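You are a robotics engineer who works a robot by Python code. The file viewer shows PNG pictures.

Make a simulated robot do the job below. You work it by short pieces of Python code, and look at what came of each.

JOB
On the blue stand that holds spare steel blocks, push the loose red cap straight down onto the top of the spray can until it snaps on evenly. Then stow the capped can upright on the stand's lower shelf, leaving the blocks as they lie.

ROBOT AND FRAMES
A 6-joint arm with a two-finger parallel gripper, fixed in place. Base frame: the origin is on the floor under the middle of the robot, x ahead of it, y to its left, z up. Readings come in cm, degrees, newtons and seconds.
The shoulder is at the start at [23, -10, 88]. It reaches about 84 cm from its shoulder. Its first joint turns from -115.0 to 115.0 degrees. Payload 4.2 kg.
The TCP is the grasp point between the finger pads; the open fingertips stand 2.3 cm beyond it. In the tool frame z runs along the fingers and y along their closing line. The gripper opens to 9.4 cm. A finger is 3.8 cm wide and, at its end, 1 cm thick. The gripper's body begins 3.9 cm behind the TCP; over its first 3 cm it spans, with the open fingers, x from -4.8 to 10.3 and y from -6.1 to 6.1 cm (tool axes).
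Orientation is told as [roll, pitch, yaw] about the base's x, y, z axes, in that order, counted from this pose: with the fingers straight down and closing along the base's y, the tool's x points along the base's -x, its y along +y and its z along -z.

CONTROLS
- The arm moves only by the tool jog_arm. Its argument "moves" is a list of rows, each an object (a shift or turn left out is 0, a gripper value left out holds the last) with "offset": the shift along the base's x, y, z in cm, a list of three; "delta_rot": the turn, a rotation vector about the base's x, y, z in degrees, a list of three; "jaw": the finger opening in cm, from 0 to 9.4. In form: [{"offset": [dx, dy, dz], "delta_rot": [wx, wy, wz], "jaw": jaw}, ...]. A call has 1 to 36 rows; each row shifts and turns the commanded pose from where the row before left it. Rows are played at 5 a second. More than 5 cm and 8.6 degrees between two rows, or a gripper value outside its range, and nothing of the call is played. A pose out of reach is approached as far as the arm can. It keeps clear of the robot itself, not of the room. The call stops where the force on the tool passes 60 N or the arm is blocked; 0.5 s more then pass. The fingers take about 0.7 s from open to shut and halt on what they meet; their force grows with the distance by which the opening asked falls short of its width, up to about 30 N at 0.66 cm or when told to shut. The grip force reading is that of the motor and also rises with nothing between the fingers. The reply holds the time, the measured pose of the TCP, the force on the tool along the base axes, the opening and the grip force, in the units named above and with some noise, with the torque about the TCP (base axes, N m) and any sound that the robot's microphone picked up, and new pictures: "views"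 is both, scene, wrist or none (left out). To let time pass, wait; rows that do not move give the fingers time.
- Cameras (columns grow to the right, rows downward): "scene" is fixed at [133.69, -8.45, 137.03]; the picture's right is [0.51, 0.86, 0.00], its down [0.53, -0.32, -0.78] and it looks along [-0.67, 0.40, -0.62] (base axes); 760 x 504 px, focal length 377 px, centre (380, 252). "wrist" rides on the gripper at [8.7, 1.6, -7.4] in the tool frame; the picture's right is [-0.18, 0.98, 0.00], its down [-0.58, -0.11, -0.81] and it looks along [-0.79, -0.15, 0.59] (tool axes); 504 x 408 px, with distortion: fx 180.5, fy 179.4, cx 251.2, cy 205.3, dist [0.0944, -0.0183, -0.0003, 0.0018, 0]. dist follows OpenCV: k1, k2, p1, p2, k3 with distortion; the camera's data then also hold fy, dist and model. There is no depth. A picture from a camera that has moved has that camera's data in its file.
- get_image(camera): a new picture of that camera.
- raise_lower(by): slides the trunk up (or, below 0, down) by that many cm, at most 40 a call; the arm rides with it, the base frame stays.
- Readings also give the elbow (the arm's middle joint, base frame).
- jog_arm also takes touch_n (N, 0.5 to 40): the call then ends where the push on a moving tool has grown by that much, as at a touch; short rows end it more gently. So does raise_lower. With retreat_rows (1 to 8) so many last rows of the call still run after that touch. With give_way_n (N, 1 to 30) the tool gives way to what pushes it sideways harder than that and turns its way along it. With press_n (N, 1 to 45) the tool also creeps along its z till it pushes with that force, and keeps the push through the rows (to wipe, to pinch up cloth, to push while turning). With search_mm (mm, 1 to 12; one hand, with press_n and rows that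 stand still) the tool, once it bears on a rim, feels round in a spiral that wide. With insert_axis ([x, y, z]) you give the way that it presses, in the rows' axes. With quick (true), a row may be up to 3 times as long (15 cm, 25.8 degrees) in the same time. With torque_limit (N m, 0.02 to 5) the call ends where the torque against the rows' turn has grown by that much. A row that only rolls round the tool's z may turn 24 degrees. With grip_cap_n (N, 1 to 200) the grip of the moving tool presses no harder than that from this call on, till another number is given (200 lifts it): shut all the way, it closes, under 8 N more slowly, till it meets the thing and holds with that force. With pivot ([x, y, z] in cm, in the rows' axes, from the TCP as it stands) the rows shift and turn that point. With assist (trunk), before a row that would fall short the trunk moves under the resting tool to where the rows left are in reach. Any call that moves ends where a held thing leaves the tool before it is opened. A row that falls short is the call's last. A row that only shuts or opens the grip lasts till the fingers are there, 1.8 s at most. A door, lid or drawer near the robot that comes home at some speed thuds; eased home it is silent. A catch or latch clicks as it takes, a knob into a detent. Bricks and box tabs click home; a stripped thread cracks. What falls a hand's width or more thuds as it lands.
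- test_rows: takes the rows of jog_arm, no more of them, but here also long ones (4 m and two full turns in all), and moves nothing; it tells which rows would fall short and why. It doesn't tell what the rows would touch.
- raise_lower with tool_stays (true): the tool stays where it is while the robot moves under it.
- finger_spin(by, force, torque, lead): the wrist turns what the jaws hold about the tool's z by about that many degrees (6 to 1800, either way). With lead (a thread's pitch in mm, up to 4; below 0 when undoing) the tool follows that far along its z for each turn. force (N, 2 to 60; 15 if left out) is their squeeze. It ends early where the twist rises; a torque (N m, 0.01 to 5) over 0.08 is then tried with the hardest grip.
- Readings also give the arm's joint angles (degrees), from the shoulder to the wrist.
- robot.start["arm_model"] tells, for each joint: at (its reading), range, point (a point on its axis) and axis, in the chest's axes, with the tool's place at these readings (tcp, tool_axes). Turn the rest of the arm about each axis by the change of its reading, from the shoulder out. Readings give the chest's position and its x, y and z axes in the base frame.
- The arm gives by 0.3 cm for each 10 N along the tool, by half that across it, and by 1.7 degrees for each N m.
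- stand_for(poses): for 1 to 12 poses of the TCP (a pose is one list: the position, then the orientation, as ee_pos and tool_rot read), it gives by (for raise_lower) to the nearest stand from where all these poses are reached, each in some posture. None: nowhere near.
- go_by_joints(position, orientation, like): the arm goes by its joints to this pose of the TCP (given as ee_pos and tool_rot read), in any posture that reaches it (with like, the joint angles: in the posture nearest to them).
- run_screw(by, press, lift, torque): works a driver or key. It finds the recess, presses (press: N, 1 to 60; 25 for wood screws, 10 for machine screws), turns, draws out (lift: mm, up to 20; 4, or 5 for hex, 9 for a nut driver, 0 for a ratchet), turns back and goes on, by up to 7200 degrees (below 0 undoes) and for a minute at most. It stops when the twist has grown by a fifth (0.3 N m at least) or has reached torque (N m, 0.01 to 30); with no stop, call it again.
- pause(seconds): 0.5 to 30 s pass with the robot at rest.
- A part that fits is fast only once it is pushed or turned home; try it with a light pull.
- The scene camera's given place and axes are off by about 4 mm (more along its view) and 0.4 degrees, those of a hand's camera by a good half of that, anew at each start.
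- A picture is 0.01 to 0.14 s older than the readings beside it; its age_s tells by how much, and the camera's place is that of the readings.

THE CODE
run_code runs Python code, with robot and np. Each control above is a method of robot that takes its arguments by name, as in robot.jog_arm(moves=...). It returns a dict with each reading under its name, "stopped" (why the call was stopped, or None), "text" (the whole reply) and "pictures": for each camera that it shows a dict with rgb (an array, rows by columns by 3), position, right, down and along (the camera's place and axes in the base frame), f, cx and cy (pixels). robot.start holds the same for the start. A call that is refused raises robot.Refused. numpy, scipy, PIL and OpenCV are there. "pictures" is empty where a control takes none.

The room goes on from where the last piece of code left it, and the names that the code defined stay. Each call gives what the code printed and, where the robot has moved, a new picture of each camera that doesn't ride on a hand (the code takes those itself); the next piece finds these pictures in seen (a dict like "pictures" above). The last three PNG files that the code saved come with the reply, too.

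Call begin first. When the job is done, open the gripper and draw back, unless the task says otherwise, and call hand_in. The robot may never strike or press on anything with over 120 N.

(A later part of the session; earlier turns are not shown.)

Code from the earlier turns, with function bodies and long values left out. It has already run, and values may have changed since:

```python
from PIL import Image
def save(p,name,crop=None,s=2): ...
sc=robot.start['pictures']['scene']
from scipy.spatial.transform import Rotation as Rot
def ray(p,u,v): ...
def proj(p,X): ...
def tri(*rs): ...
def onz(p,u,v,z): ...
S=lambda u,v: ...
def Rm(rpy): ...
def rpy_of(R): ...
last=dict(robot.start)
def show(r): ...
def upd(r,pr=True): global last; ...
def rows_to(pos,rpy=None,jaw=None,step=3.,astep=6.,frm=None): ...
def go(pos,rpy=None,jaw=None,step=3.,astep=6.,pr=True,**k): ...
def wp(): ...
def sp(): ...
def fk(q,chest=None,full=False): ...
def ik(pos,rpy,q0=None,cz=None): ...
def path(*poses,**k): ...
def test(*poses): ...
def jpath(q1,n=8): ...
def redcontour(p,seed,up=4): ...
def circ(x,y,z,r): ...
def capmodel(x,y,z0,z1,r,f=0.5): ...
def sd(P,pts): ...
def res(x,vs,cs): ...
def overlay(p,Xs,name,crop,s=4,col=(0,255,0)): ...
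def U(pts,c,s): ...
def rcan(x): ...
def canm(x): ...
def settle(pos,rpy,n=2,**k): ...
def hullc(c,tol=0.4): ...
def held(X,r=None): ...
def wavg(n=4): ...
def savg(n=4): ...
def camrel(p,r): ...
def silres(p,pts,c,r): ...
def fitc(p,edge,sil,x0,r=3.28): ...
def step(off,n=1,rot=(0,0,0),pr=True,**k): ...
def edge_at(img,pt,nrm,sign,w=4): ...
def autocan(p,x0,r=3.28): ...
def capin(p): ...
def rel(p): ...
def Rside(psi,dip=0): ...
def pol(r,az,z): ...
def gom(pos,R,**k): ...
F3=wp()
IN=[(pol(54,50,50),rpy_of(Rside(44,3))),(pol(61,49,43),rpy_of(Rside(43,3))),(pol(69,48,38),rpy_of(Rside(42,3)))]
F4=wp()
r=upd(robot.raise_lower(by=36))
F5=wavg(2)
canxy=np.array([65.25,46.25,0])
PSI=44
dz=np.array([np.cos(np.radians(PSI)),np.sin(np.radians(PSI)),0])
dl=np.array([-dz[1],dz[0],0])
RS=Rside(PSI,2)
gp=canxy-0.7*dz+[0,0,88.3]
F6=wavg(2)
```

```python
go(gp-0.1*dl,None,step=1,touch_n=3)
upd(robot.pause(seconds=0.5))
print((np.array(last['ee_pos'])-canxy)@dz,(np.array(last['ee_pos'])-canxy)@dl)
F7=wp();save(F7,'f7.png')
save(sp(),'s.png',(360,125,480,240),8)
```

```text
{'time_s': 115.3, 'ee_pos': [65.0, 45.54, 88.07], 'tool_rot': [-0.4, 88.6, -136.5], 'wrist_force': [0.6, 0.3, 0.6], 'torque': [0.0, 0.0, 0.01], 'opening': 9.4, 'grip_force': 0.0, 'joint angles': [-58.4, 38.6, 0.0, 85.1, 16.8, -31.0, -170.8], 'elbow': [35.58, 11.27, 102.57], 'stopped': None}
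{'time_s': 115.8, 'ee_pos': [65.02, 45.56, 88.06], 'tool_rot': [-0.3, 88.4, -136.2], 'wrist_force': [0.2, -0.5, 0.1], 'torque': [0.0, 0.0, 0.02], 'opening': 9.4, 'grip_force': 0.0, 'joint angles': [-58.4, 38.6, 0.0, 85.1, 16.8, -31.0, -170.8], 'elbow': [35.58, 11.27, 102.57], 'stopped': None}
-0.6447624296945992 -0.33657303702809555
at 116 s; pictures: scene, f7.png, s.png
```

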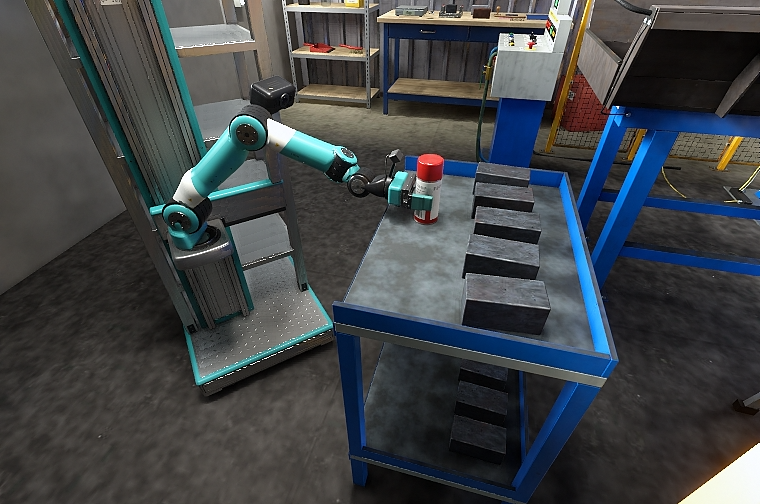

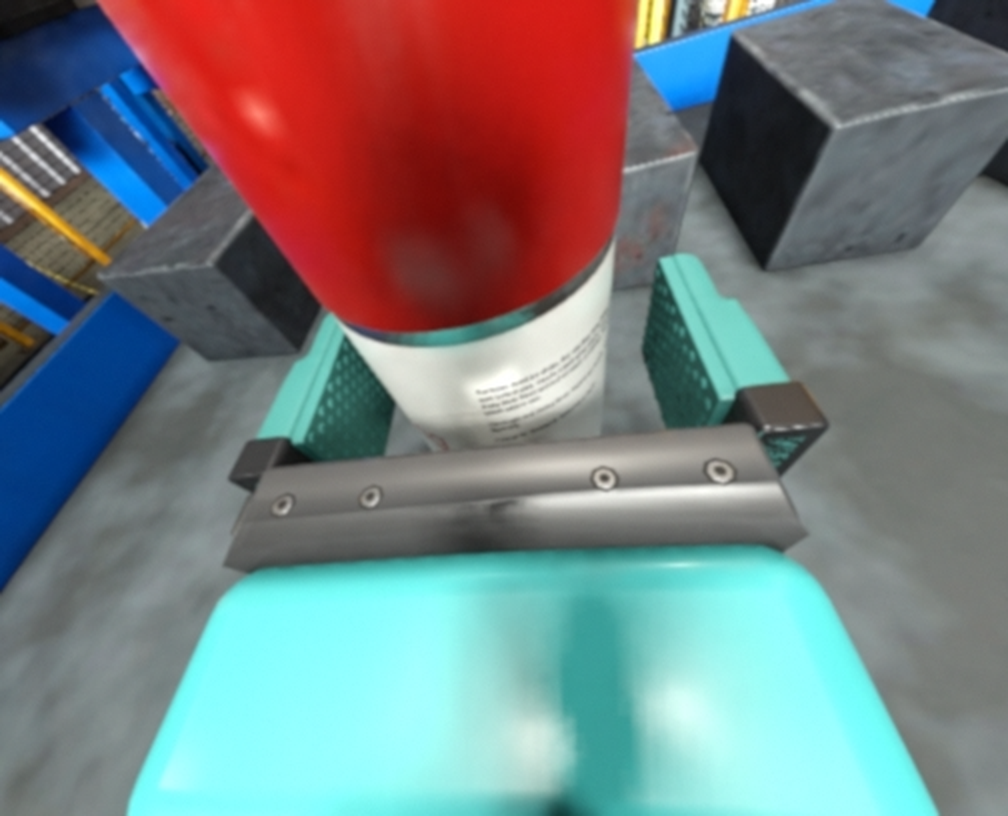

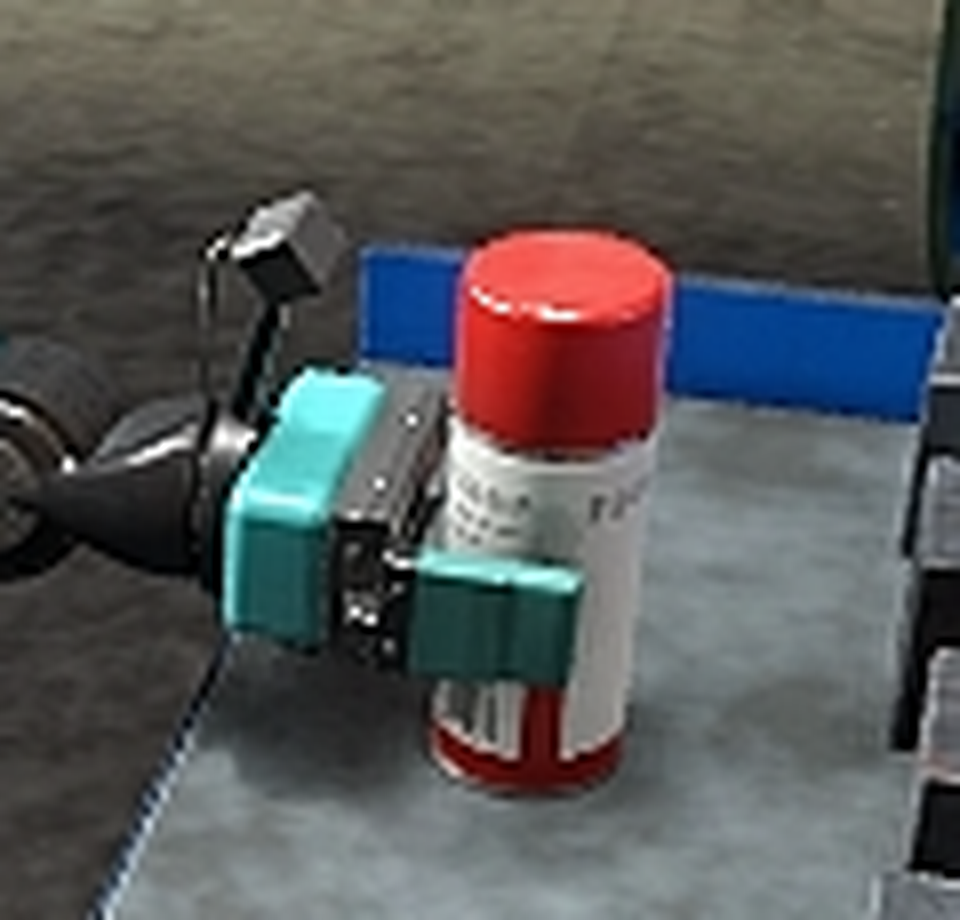

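```python
step(0.2*dl)
upd(robot.jog_arm(moves=[{'jaw':8.4},{'jaw':7.6}]),False)
upd(robot.jog_arm(moves=[{'jaw':0},{},{}],grip_cap_n=7))
upd(robot.jog_arm(moves=[{'jaw':0},{},{}],grip_cap_n=200))
G2=dict(upd(robot.pause(seconds=0.5)))
H0=wp()
upd(robot.raise_lower(by=3))
r=upd(robot.pause(seconds=0.5));print(r['mean force'])
H1=wp()
Image.fromarray(np.hstack([overlay(p,[],None,(60,0,420,260),2) for p in (H0,H1)])).save('o1.png')
save(sp(),'s.png',(360,115,480,240),8)
```

```text
{'time_s': 116.2, 'ee_pos': [64.9, 45.91, 88.24], 'tool_rot': [-0.2, 88.4, -136.2], 'wrist_force': [-1.1, 0.3, -0.8], 'torque': [-0.01, -0.01, 0.02], 'opening': 9.4, 'grip_force': 0.1, 'joint angles': [-58.6, 38.7, 0.0, 84.7, 17.0, -30.7, -170.7], 'elbow': [36.01, 11.0, 102.79], 'stopped': None}
{'time_s': 118.8, 'ee_pos': [64.89, 45.86, 88.2], 'tool_rot': [-1.4, 88.4, -137.3], 'wrist_force': [-0.3, -1.6, -0.1], 'torque': [-0.01, 0.0, 0.0], 'opening': 6.57, 'grip_force': 5.9, 'joint angles': [-58.6, 38.7, 0.0, 84.8, 17.0, -30.7, -170.7], 'elbow': [36.01, 11.0, 102.79], 'stopped': None}
{'time_s': 119.5, 'ee_pos': [64.89, 45.87, 88.2], 'tool_rot': [-1.4, 88.4, -137.4], 'wrist_force': [0.2, -0.9, 0.1], 'torque': [-0.01, 0.06, 0.0], 'opening': 6.55, 'grip_force': 29.2, 'joint angles': [-58.6, 38.7, 0.0, 84.8, 17.0, -30.7, -170.7], 'elbow': [36.01, 11.0, 102.79], 'stopped': None}
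{'time_s': 120.0, 'ee_pos': [64.89, 45.87, 88.2], 'tool_rot': [-1.6, 88.4, -137.5], 'wrist_force': [-0.8, -0.4, 0.5], 'torque': [0.02, -0.02, 0.0], 'opening': 6.55, 'grip_force': 29.1, 'joint angles': [-58.6, 38.7, 0.0, 84.8, 17.0, -30.7, -170.7], 'elbow': [36.01, 11.0, 102.79], 'stopped': None}
{'time_s': 121.1, 'ee_pos': [64.86, 45.82, 91.15], 'tool_rot': [-1.3, 88.5, -137.4], 'wrist_force': [0.2, -0.5, -3.1], 'torque': [-0.02, -0.01, 0.03], 'opening': 6.55, 'grip_force': 29.0, 'joint angles': [-58.6, 38.7, 0.0, 84.8, 17.0, -30.7, -170.7], 'elbow': [36.15, 11.3, 105.47], 'stopped': None}
{'time_s': 121.6, 'ee_pos': [64.85, 45.82, 91.2], 'tool_rot': [-1.7, 88.5, -137.5], 'wrist_force': [0.1, 0.2, -3.5], 'torque': [-0.02, 0.02, -0.03], 'opening': 6.55, 'grip_force': 28.8, 'joint angles': [-58.6, 38.7, 0.0, 84.7, 17.0, -30.6, -170.7], 'elbow': [36.15, 11.3, 105.47], 'stopped': None}
[0.01, -0.36, -2.77]
at 122 s; pictures: scene, o1.png, s.png
```

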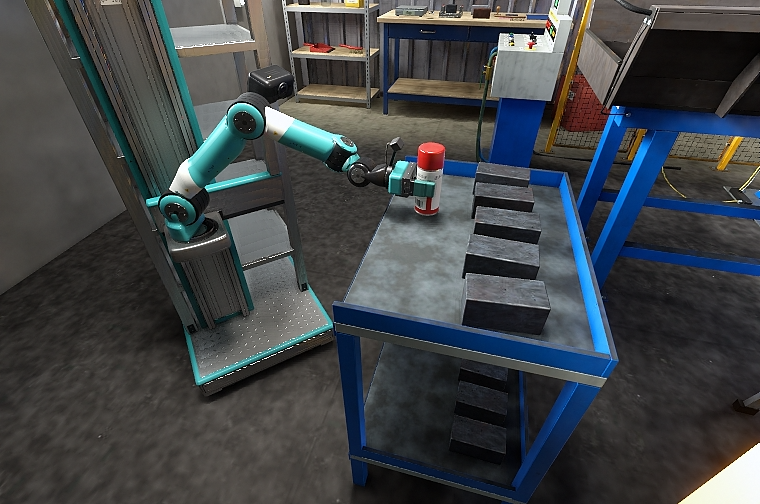

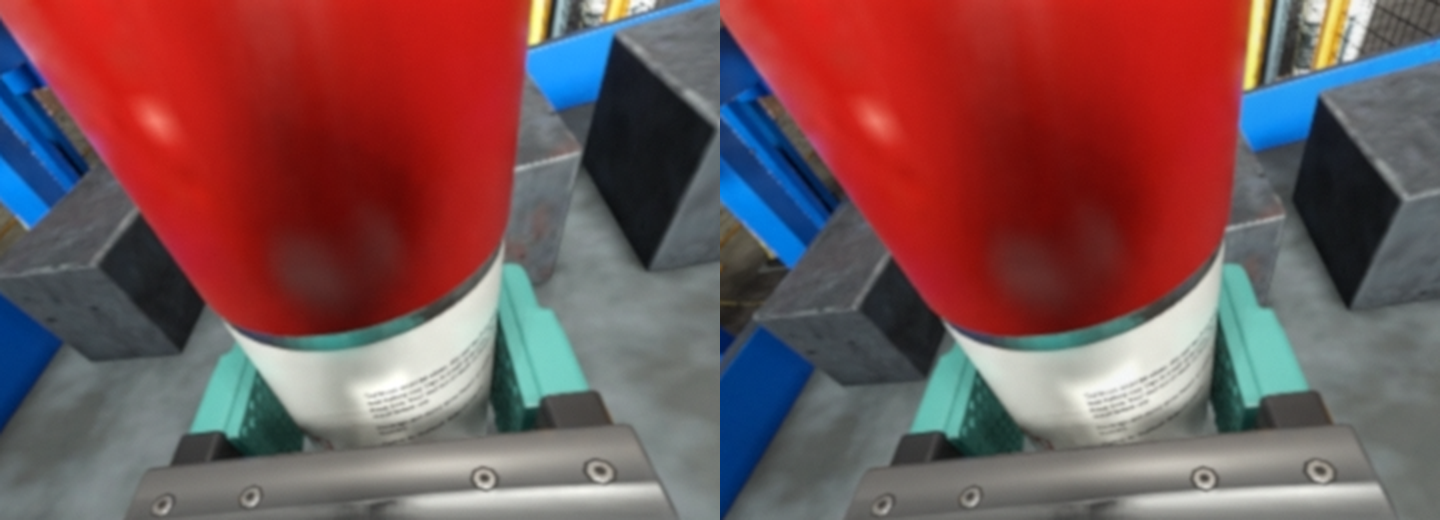

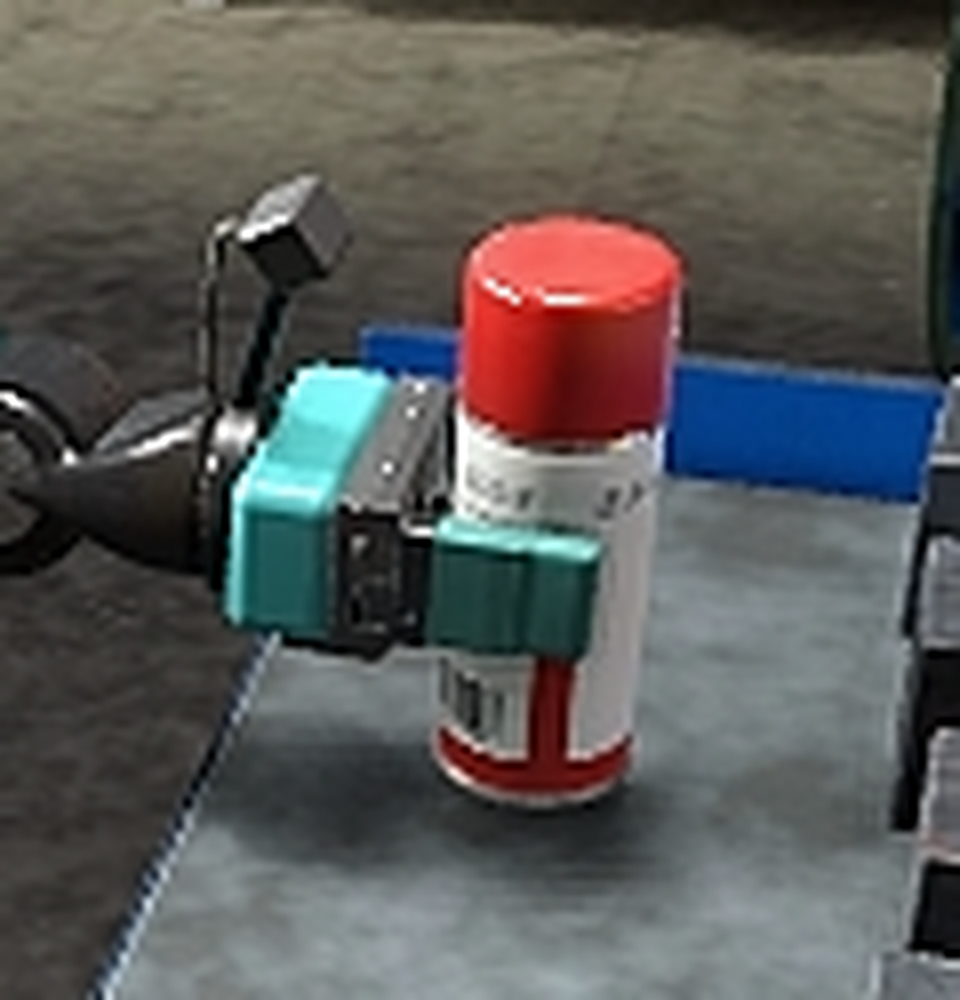

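```python
RG2=Rm(G2['tool_rot'])
def Ryaw(d): return Rot.from_euler('z',d,degrees=True).as_matrix()@RG2
lane=(pol(48,52,94.5),rpy_of(Ryaw(0)))
test(lane)
go(*lane,step=1.5)
print('x+y',sum(last['ee_pos'][:2]))
if sum(last['ee_pos'][:2])<82 and not last['stopped']:
    r=upd(robot.raise_lower(by=-39,touch_n=8)); print(r['chest position'])
H2=wp();save(H2,'h2.png')
```

```text
1 every row is in reach
{'time_s': 124.9, 'ee_pos': [52.39, 27.6, 94.56], 'tool_rot': [-1.4, 88.5, -137.4], 'wrist_force': [0.3, -0.3, -2.9], 'torque': [-0.03, -0.03, 0.0], 'opening': 6.55, 'grip_force': 28.9, 'joint angles': [-63.3, 5.7, 0.0, 132.0, 26.6, -42.8, -160.6], 'elbow': [26.37, -3.56, 114.88], 'stopped': None}
x+y 79.99000000000001
{'time_s': 149.8, 'ee_pos': [52.34, 27.86, 55.57], 'tool_rot': [-2.1, 88.4, -138.0], 'wrist_force': [0.6, -0.5, -3.4], 'torque': [-0.01, -0.03, 0.03], 'opening': 6.55, 'grip_force': 29.8, 'joint angles': [-63.3, 6.1, 0.0, 132.1, 26.9, -43.3, -160.2], 'elbow': [26.25, -3.35, 76.21], 'stopped': None}
[22.92, 0.0, 41.73]
at 150 s; pictures: scene, h2.png
```

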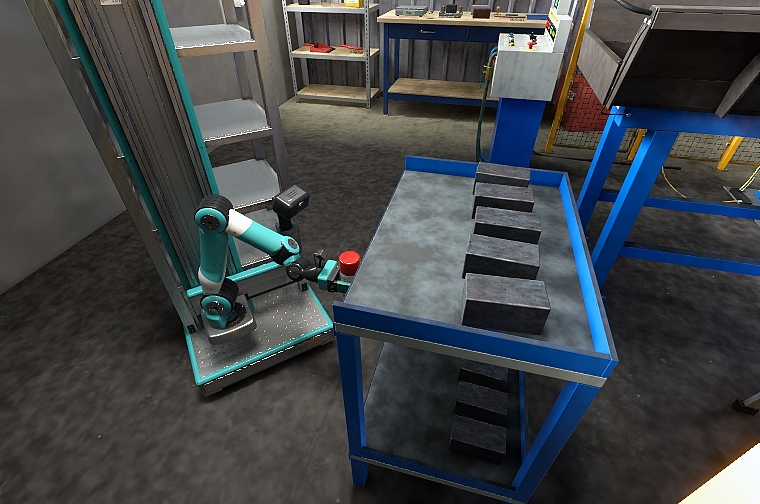

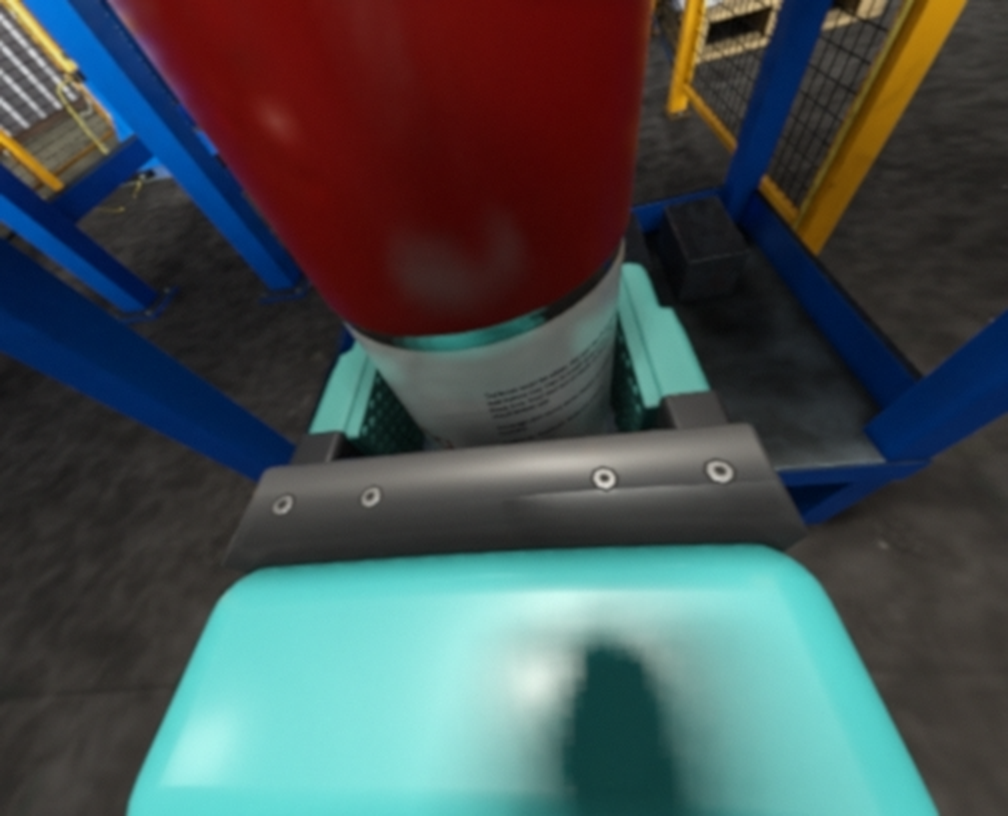

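```python
IN=[(pol(54,50,50),rpy_of(Ryaw(-0.5))),(pol(61,48,43),rpy_of(Ryaw(-2))),(pol(70.5,46,37),rpy_of(Ryaw(-4))),(pol(70.5,46,33),rpy_of(Ryaw(-4)))]
test(*IN,(pol(70.5,46,27),rpy_of(Ryaw(-4))))
upd(robot.jog_arm(moves=path(*IN,step=1.5),touch_n=6))
r=upd(robot.pause(seconds=0.5));print(r['mean force'])
def tilt(): 
    v=Rm(last['tool_rot'])@RG2.T@[0,0,1.]; return np.degrees(v[:2]).round(2)
print('tilt',tilt())
H3=wp();save(H3,'h3.png')
save(sp(),'s.png',(320,290,540,504),4)
```

```text
5 every row is in reach
{'time_s': 163.9, 'ee_pos': [71.97, 40.67, 32.77], 'tool_rot': [-0.3, 88.1, -140.3], 'wrist_force': [1.1, 1.4, -2.9], 'torque': [0.02, -0.03, -0.02], 'opening': 6.55, 'grip_force': 28.9, 'joint angles': [-50.4, 59.5, 0.0, 84.9, 16.8, -51.3, -166.4], 'elbow': [43.31, 14.6, 56.18], 'stopped': None}
{'time_s': 164.4, 'ee_pos': [71.97, 40.66, 32.78], 'tool_rot': [-0.8, 88.1, -140.9], 'wrist_force': [0.7, 0.7, -3.2], 'torque': [0.01, 0.02, 0.01], 'opening': 6.55, 'grip_force': 29.2, 'joint angles': [-50.4, 59.4, 0.0, 85.0, 16.8, -51.3, -166.4], 'elbow': [43.72, 14.39, 56.68], 'stopped': None}
[0.01, -0.37, -2.73]
tilt [0.22 0.21]
at 164 s; pictures: scene, h3.png, s.png
```

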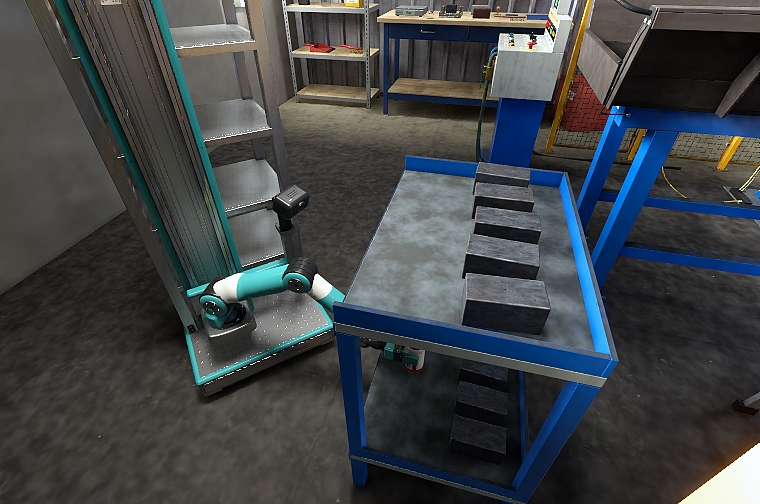

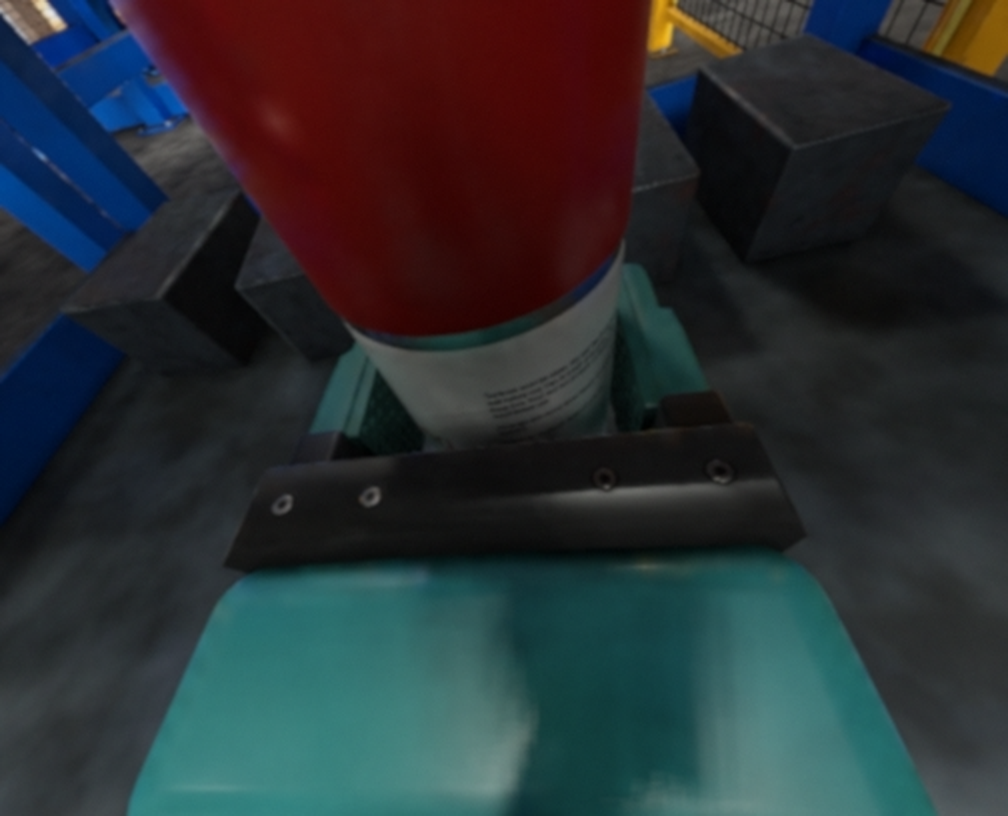

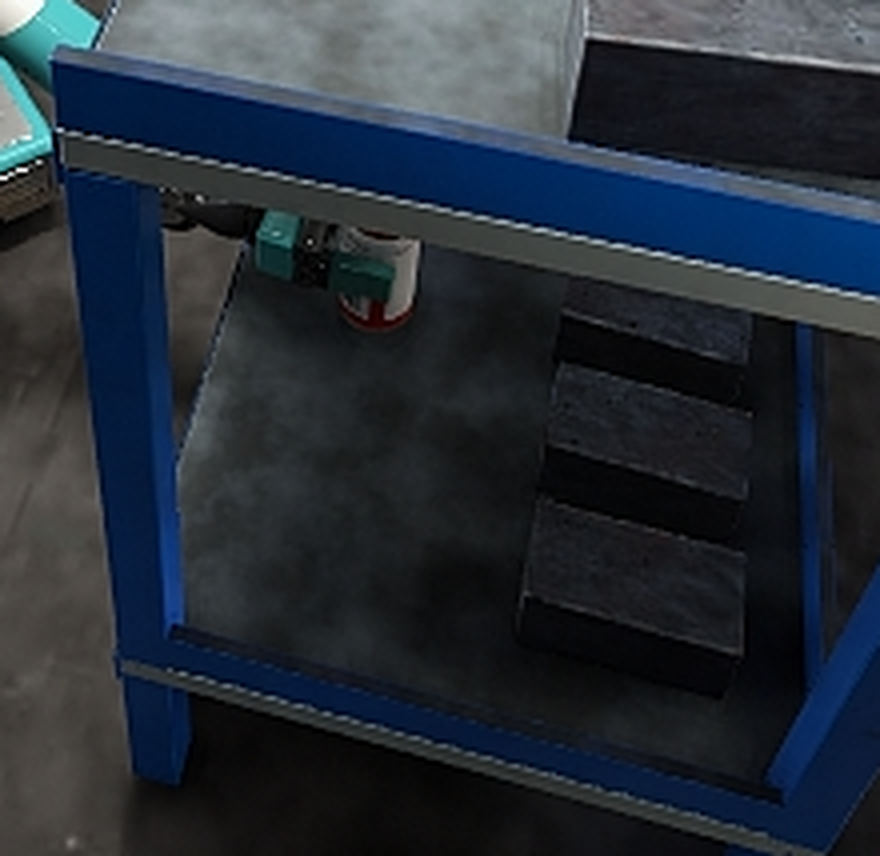

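```python
r=step([0,0,-6.5],26,touch_n=3)
r=upd(robot.pause(seconds=0.7));print(r['mean force'],'tilt',tilt())
save(sp(),'s.png',(350,320,470,420),8)
```

```text
{'time_s': 167.6, 'ee_pos': [71.85, 40.41, 30.17], 'tool_rot': [-1.3, 88.2, -141.3], 'wrist_force': [0.5, 0.4, -2.9], 'torque': [0.04, 0.0, -0.01], 'opening': 6.55, 'grip_force': 29.5, 'joint angles': [-50.5, 62.9, 0.0, 83.8, 17.9, -53.6, -165.1], 'elbow': [43.77, 15.29, 54.22], 'stopped': "stopped in row 13: the force on the tool changed by as much as was asked; the commanded pose now lies on the row's line, as far along as the tool got"}
{'time_s': 168.2, 'ee_pos': [71.85, 40.41, 30.18], 'tool_rot': [-1.0, 88.2, -141.1], 'wrist_force': [-0.3, 0.0, -3.1], 'torque': [-0.02, -0.02, -0.03], 'opening': 6.55, 'grip_force': 29.2, 'joint angles': [-50.5, 62.9, 0.0, 83.9, 17.8, -53.5, -165.1], 'elbow': [43.77, 15.29, 54.22], 'stopped': None}
[0.19, 0.04, -3.14] tilt [0.15 0.14]
at 168 s; pictures: scene, s.png
```

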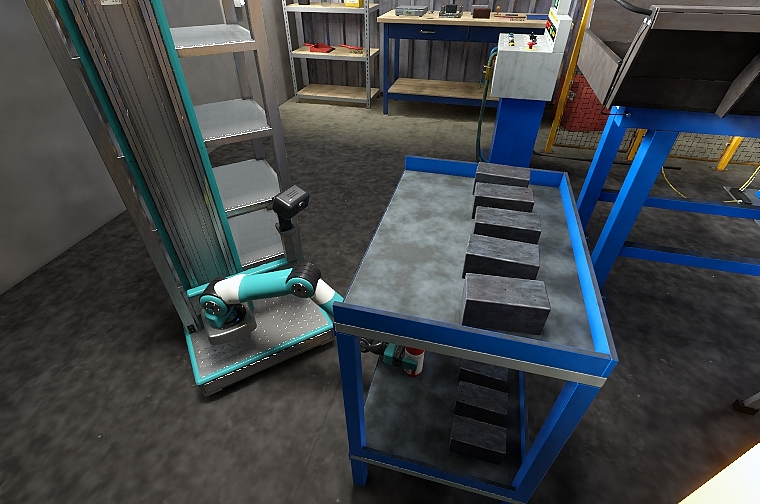

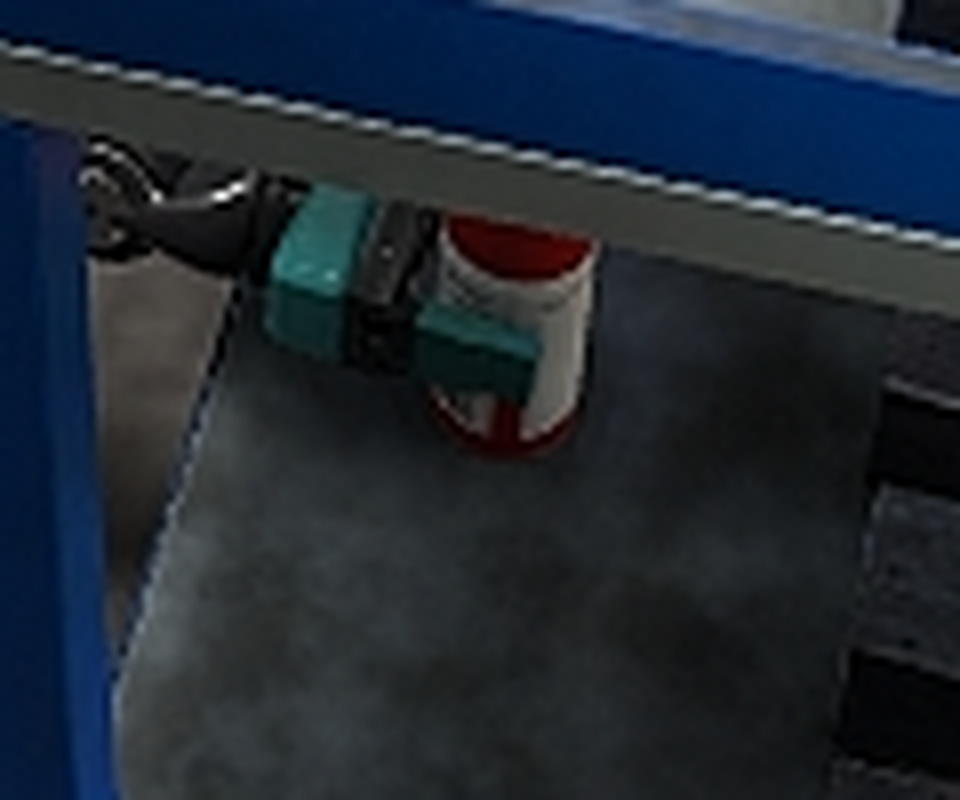

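```python
for i in range(12):
    r=robot.jog_arm(moves=[{'offset':[0,0,-0.1]},{},{},{}]); upd(r,False)
    print(i,r['ee_pos'],r.get('mean force'),r['torque'],tilt())
    if r['mean force'][2]>-0.4: break
r=upd(robot.pause(seconds=0.7));print(r['mean force'])
```

```text
0 [71.85, 40.41, 30.16] [-0.33, -0.25, -1.87] [0.01, -0.03, 0.0] [0.07 0.07]
1 [71.84, 40.4, 30.15] [-0.61, -0.74, 2.3] [0.06, -0.04, 0.01] [-0.01  0.01]
{'time_s': 170.7, 'ee_pos': [71.84, 40.4, 30.15], 'tool_rot': [-1.2, 88.5, -141.1], 'wrist_force': [-1.2, -0.4, 2.4], 'torque': [0.02, -0.07, 0.01], 'opening': 6.55, 'grip_force': 28.6, 'joint angles': [-50.5, 63.0, 0.0, 83.8, 18.0, -53.9, -164.9], 'elbow': [44.17, 15.33, 54.28], 'stopped': None}
[-0.89, -0.84, 2.73]
at 171 s; pictures: scene
```

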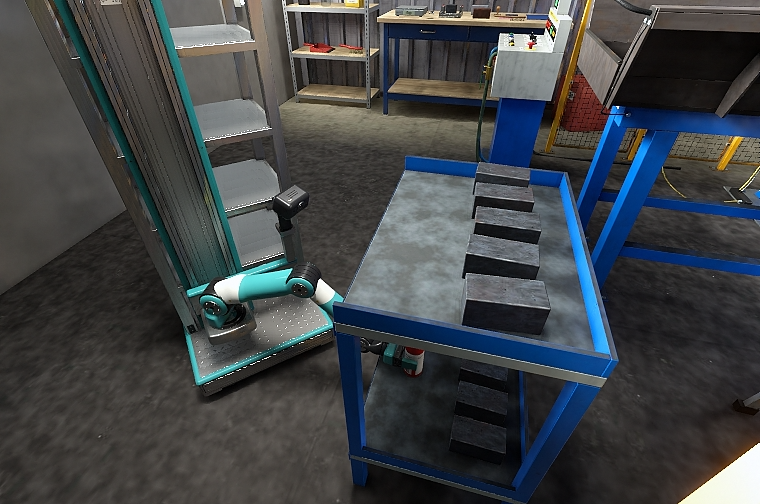

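```python
upd(robot.jog_arm(moves=[{'jaw':6.6},{'jaw':6.9},{'jaw':7.4},{'jaw':8.2},{'jaw':9.4},{}]))
z=Rm(last['tool_rot'])[:,2].copy(); z[2]=0; z/=np.linalg.norm(z)
back=-8*z+[0,0,3]
print(robot.test_rows(moves=[{'offset':back.tolist()}])['text'])
step(back,8,touch_n=4)
K1=wavg(3)
def bright(im,g=.6): return (255*(im/255.)**g).astype(np.uint8)
save(bright(K1['rgb']),'k1.png')
save(bright(savg()['rgb']),'s.png',(350,320,470,420),8)
```

```text
{'time_s': 173.2, 'ee_pos': [71.84, 40.39, 30.15], 'tool_rot': [-1.7, 88.4, -141.9], 'wrist_force': [-0.3, 0.8, 0.2], 'torque': [-0.05, -0.02, 0.01], 'opening': 9.41, 'grip_force': 0.1, 'joint angles': [-50.5, 63.0, 0.0, 83.9, 18.0, -53.9, -164.9], 'elbow': [44.17, 15.33, 54.28], 'stopped': None}
every row is in reach
{'time_s': 176.9, 'ee_pos': [65.75, 35.44, 33.02], 'tool_rot': [-1.8, 88.4, -141.8], 'wrist_force': [-0.4, -0.3, -0.6], 'torque': [0.01, -0.03, 0.0], 'opening': 9.41, 'grip_force': 0.0, 'joint angles': [-54.7, 53.2, 0.0, 104.9, 33.2, -62.4, -149.4], 'elbow': [40.29, 14.59, 59.94], 'stopped': None}
at 177 s; pictures: scene, k1.png, s.png
```

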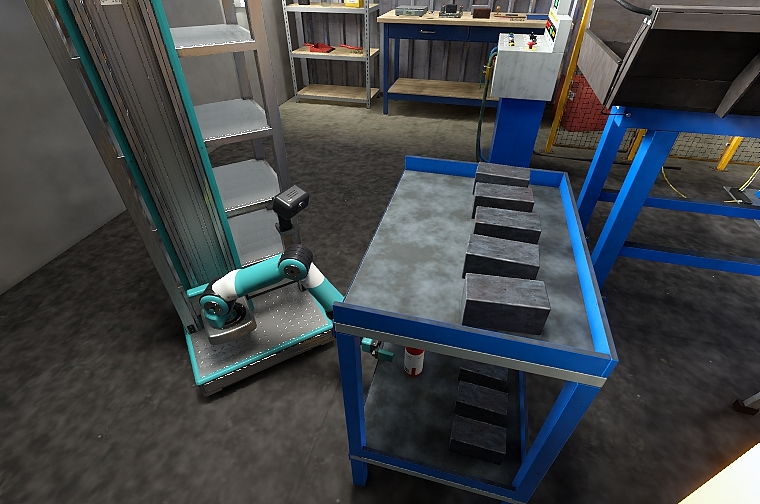

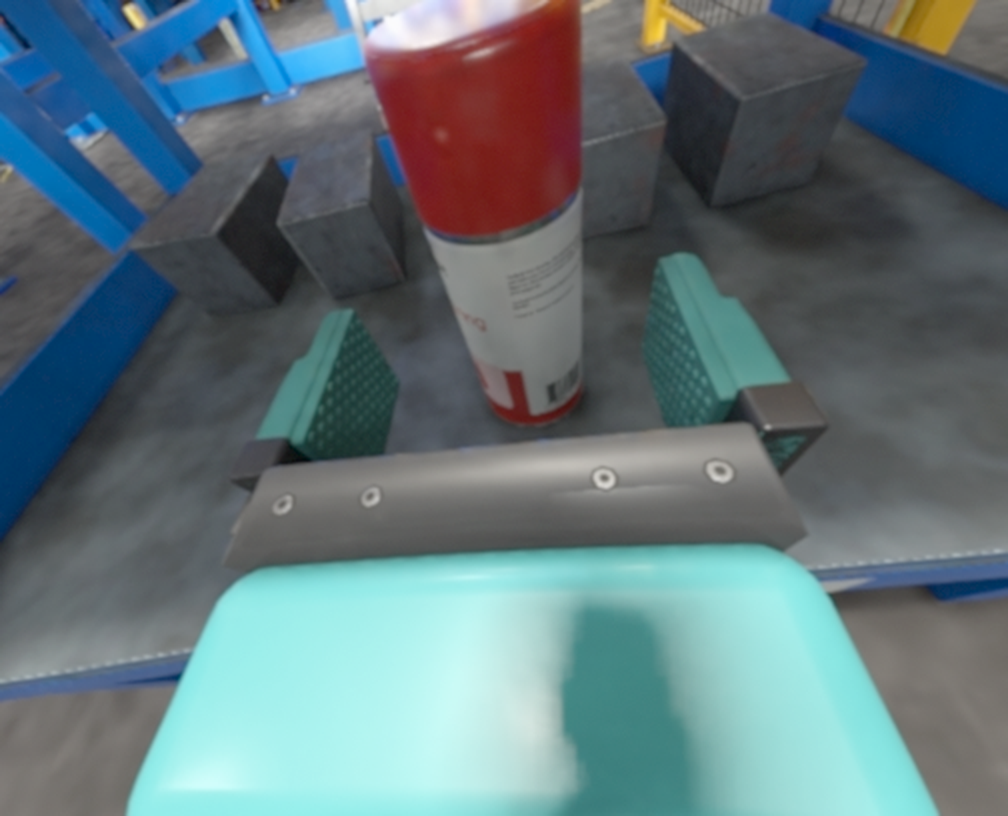

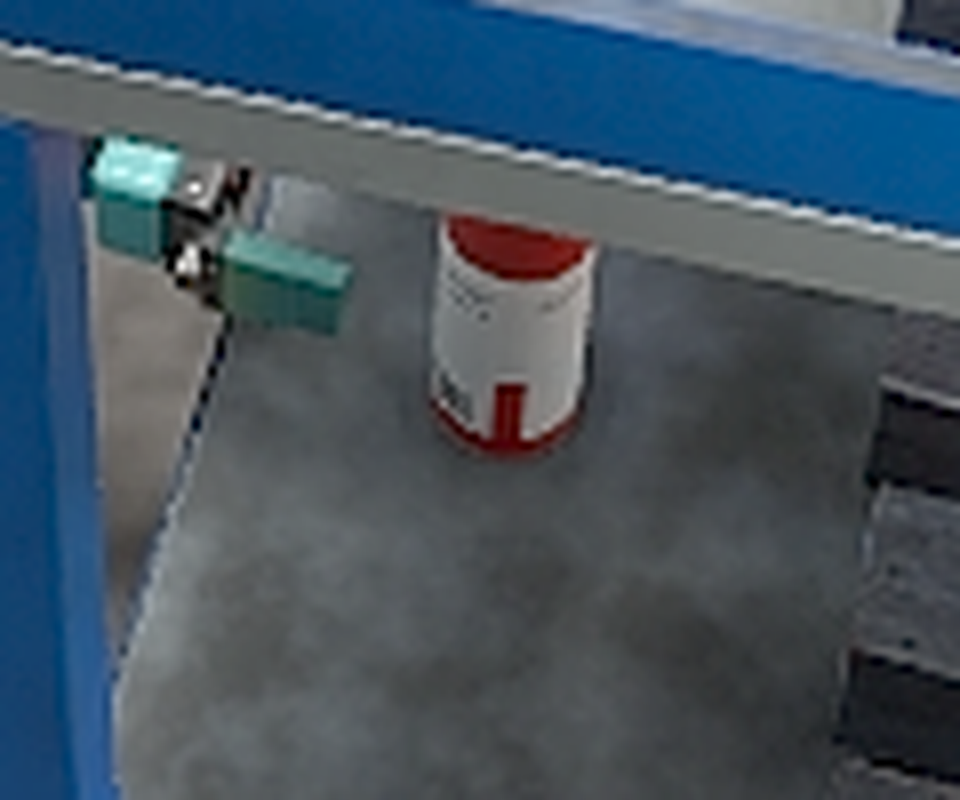

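```python
OUT=[(pol(60,48,43),rpy_of(Ryaw(-2))),(pol(54,50,50),rpy_of(Ryaw(-0.5))),(pol(49,51,54),rpy_of(Ryaw(0)))]
test(*OUT)
upd(robot.jog_arm(moves=path(*OUT,step=2),touch_n=8))
upd(robot.pause(seconds=2))
K2=wavg(3); save(bright(K2['rgb']),'k2.png')
Se=savg()
Image.fromarray(bright(np.hstack([overlay(p,[],None,(325,140,630,504),2) for p in (sc,Se)]),.75)).save('cmp.png')
```

```text
3 every row is in reach
{'time_s': 187.8, 'ee_pos': [53.91, 28.17, 54.04], 'tool_rot': [-1.1, 88.3, -137.2], 'wrist_force': [0.0, -0.4, -0.4], 'torque': [-0.02, -0.02, 0.0], 'opening': 9.41, 'grip_force': 0.1, 'joint angles': [-60.8, 9.3, 0.0, 131.1, 24.7, -45.9, -161.2], 'elbow': [27.38, -1.89, 75.63], 'stopped': None}
{'time_s': 189.8, 'ee_pos': [53.91, 28.18, 54.04], 'tool_rot': [-1.1, 88.3, -137.2], 'wrist_force': [0.2, 0.9, 0.5], 'torque': [-0.01, -0.02, 0.03], 'opening': 9.41, 'grip_force': 0.1, 'joint angles': [-60.8, 9.4, 0.0, 131.1, 24.7, -45.9, -161.2], 'elbow': [27.38, -1.89, 75.63], 'stopped': None}
at 190 s; pictures: scene, k2.png, cmp.png
```

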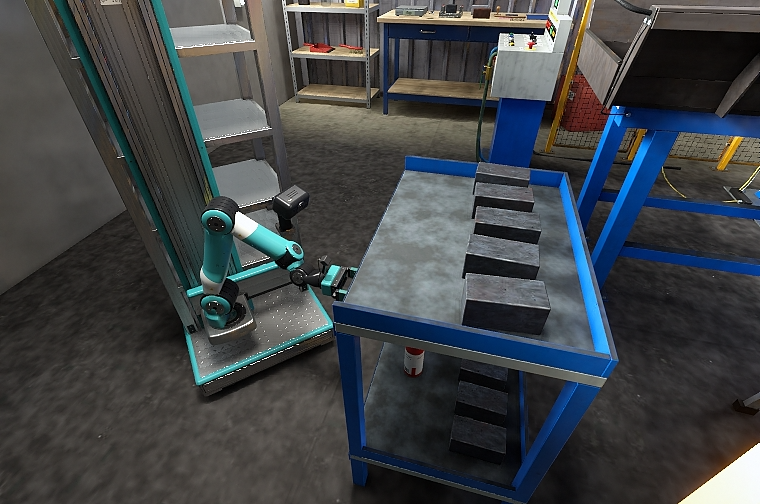

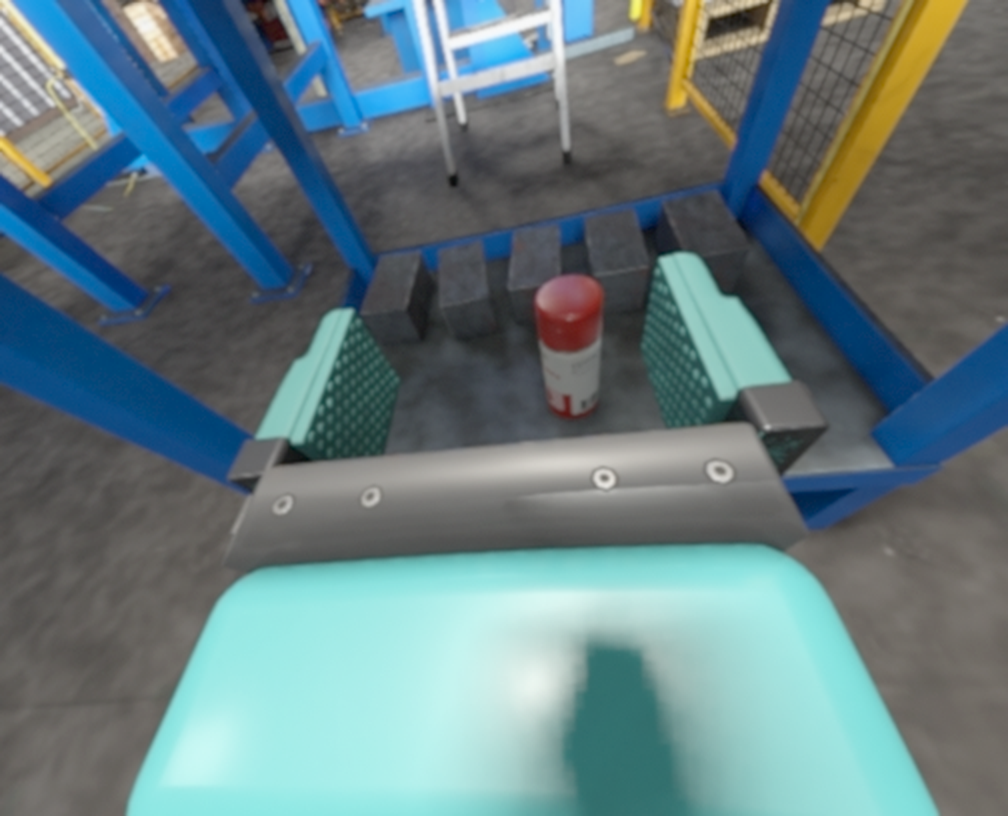

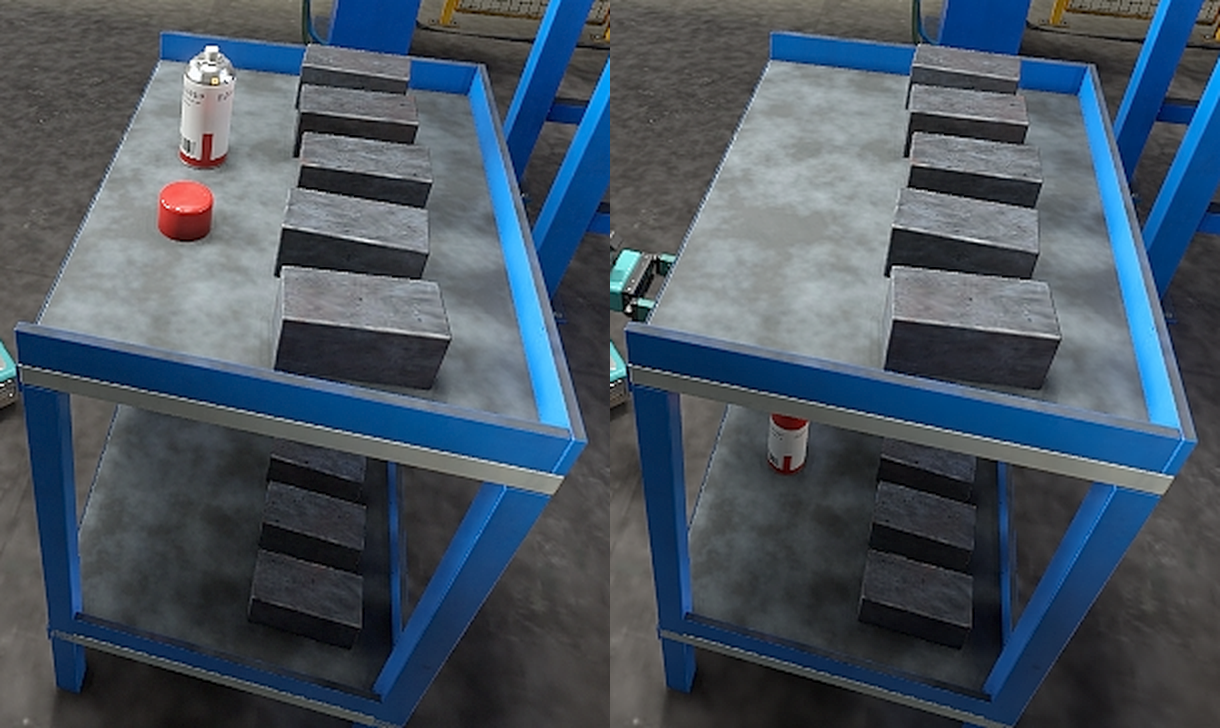

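Request:
hand_in()

```text
Handed in.
```

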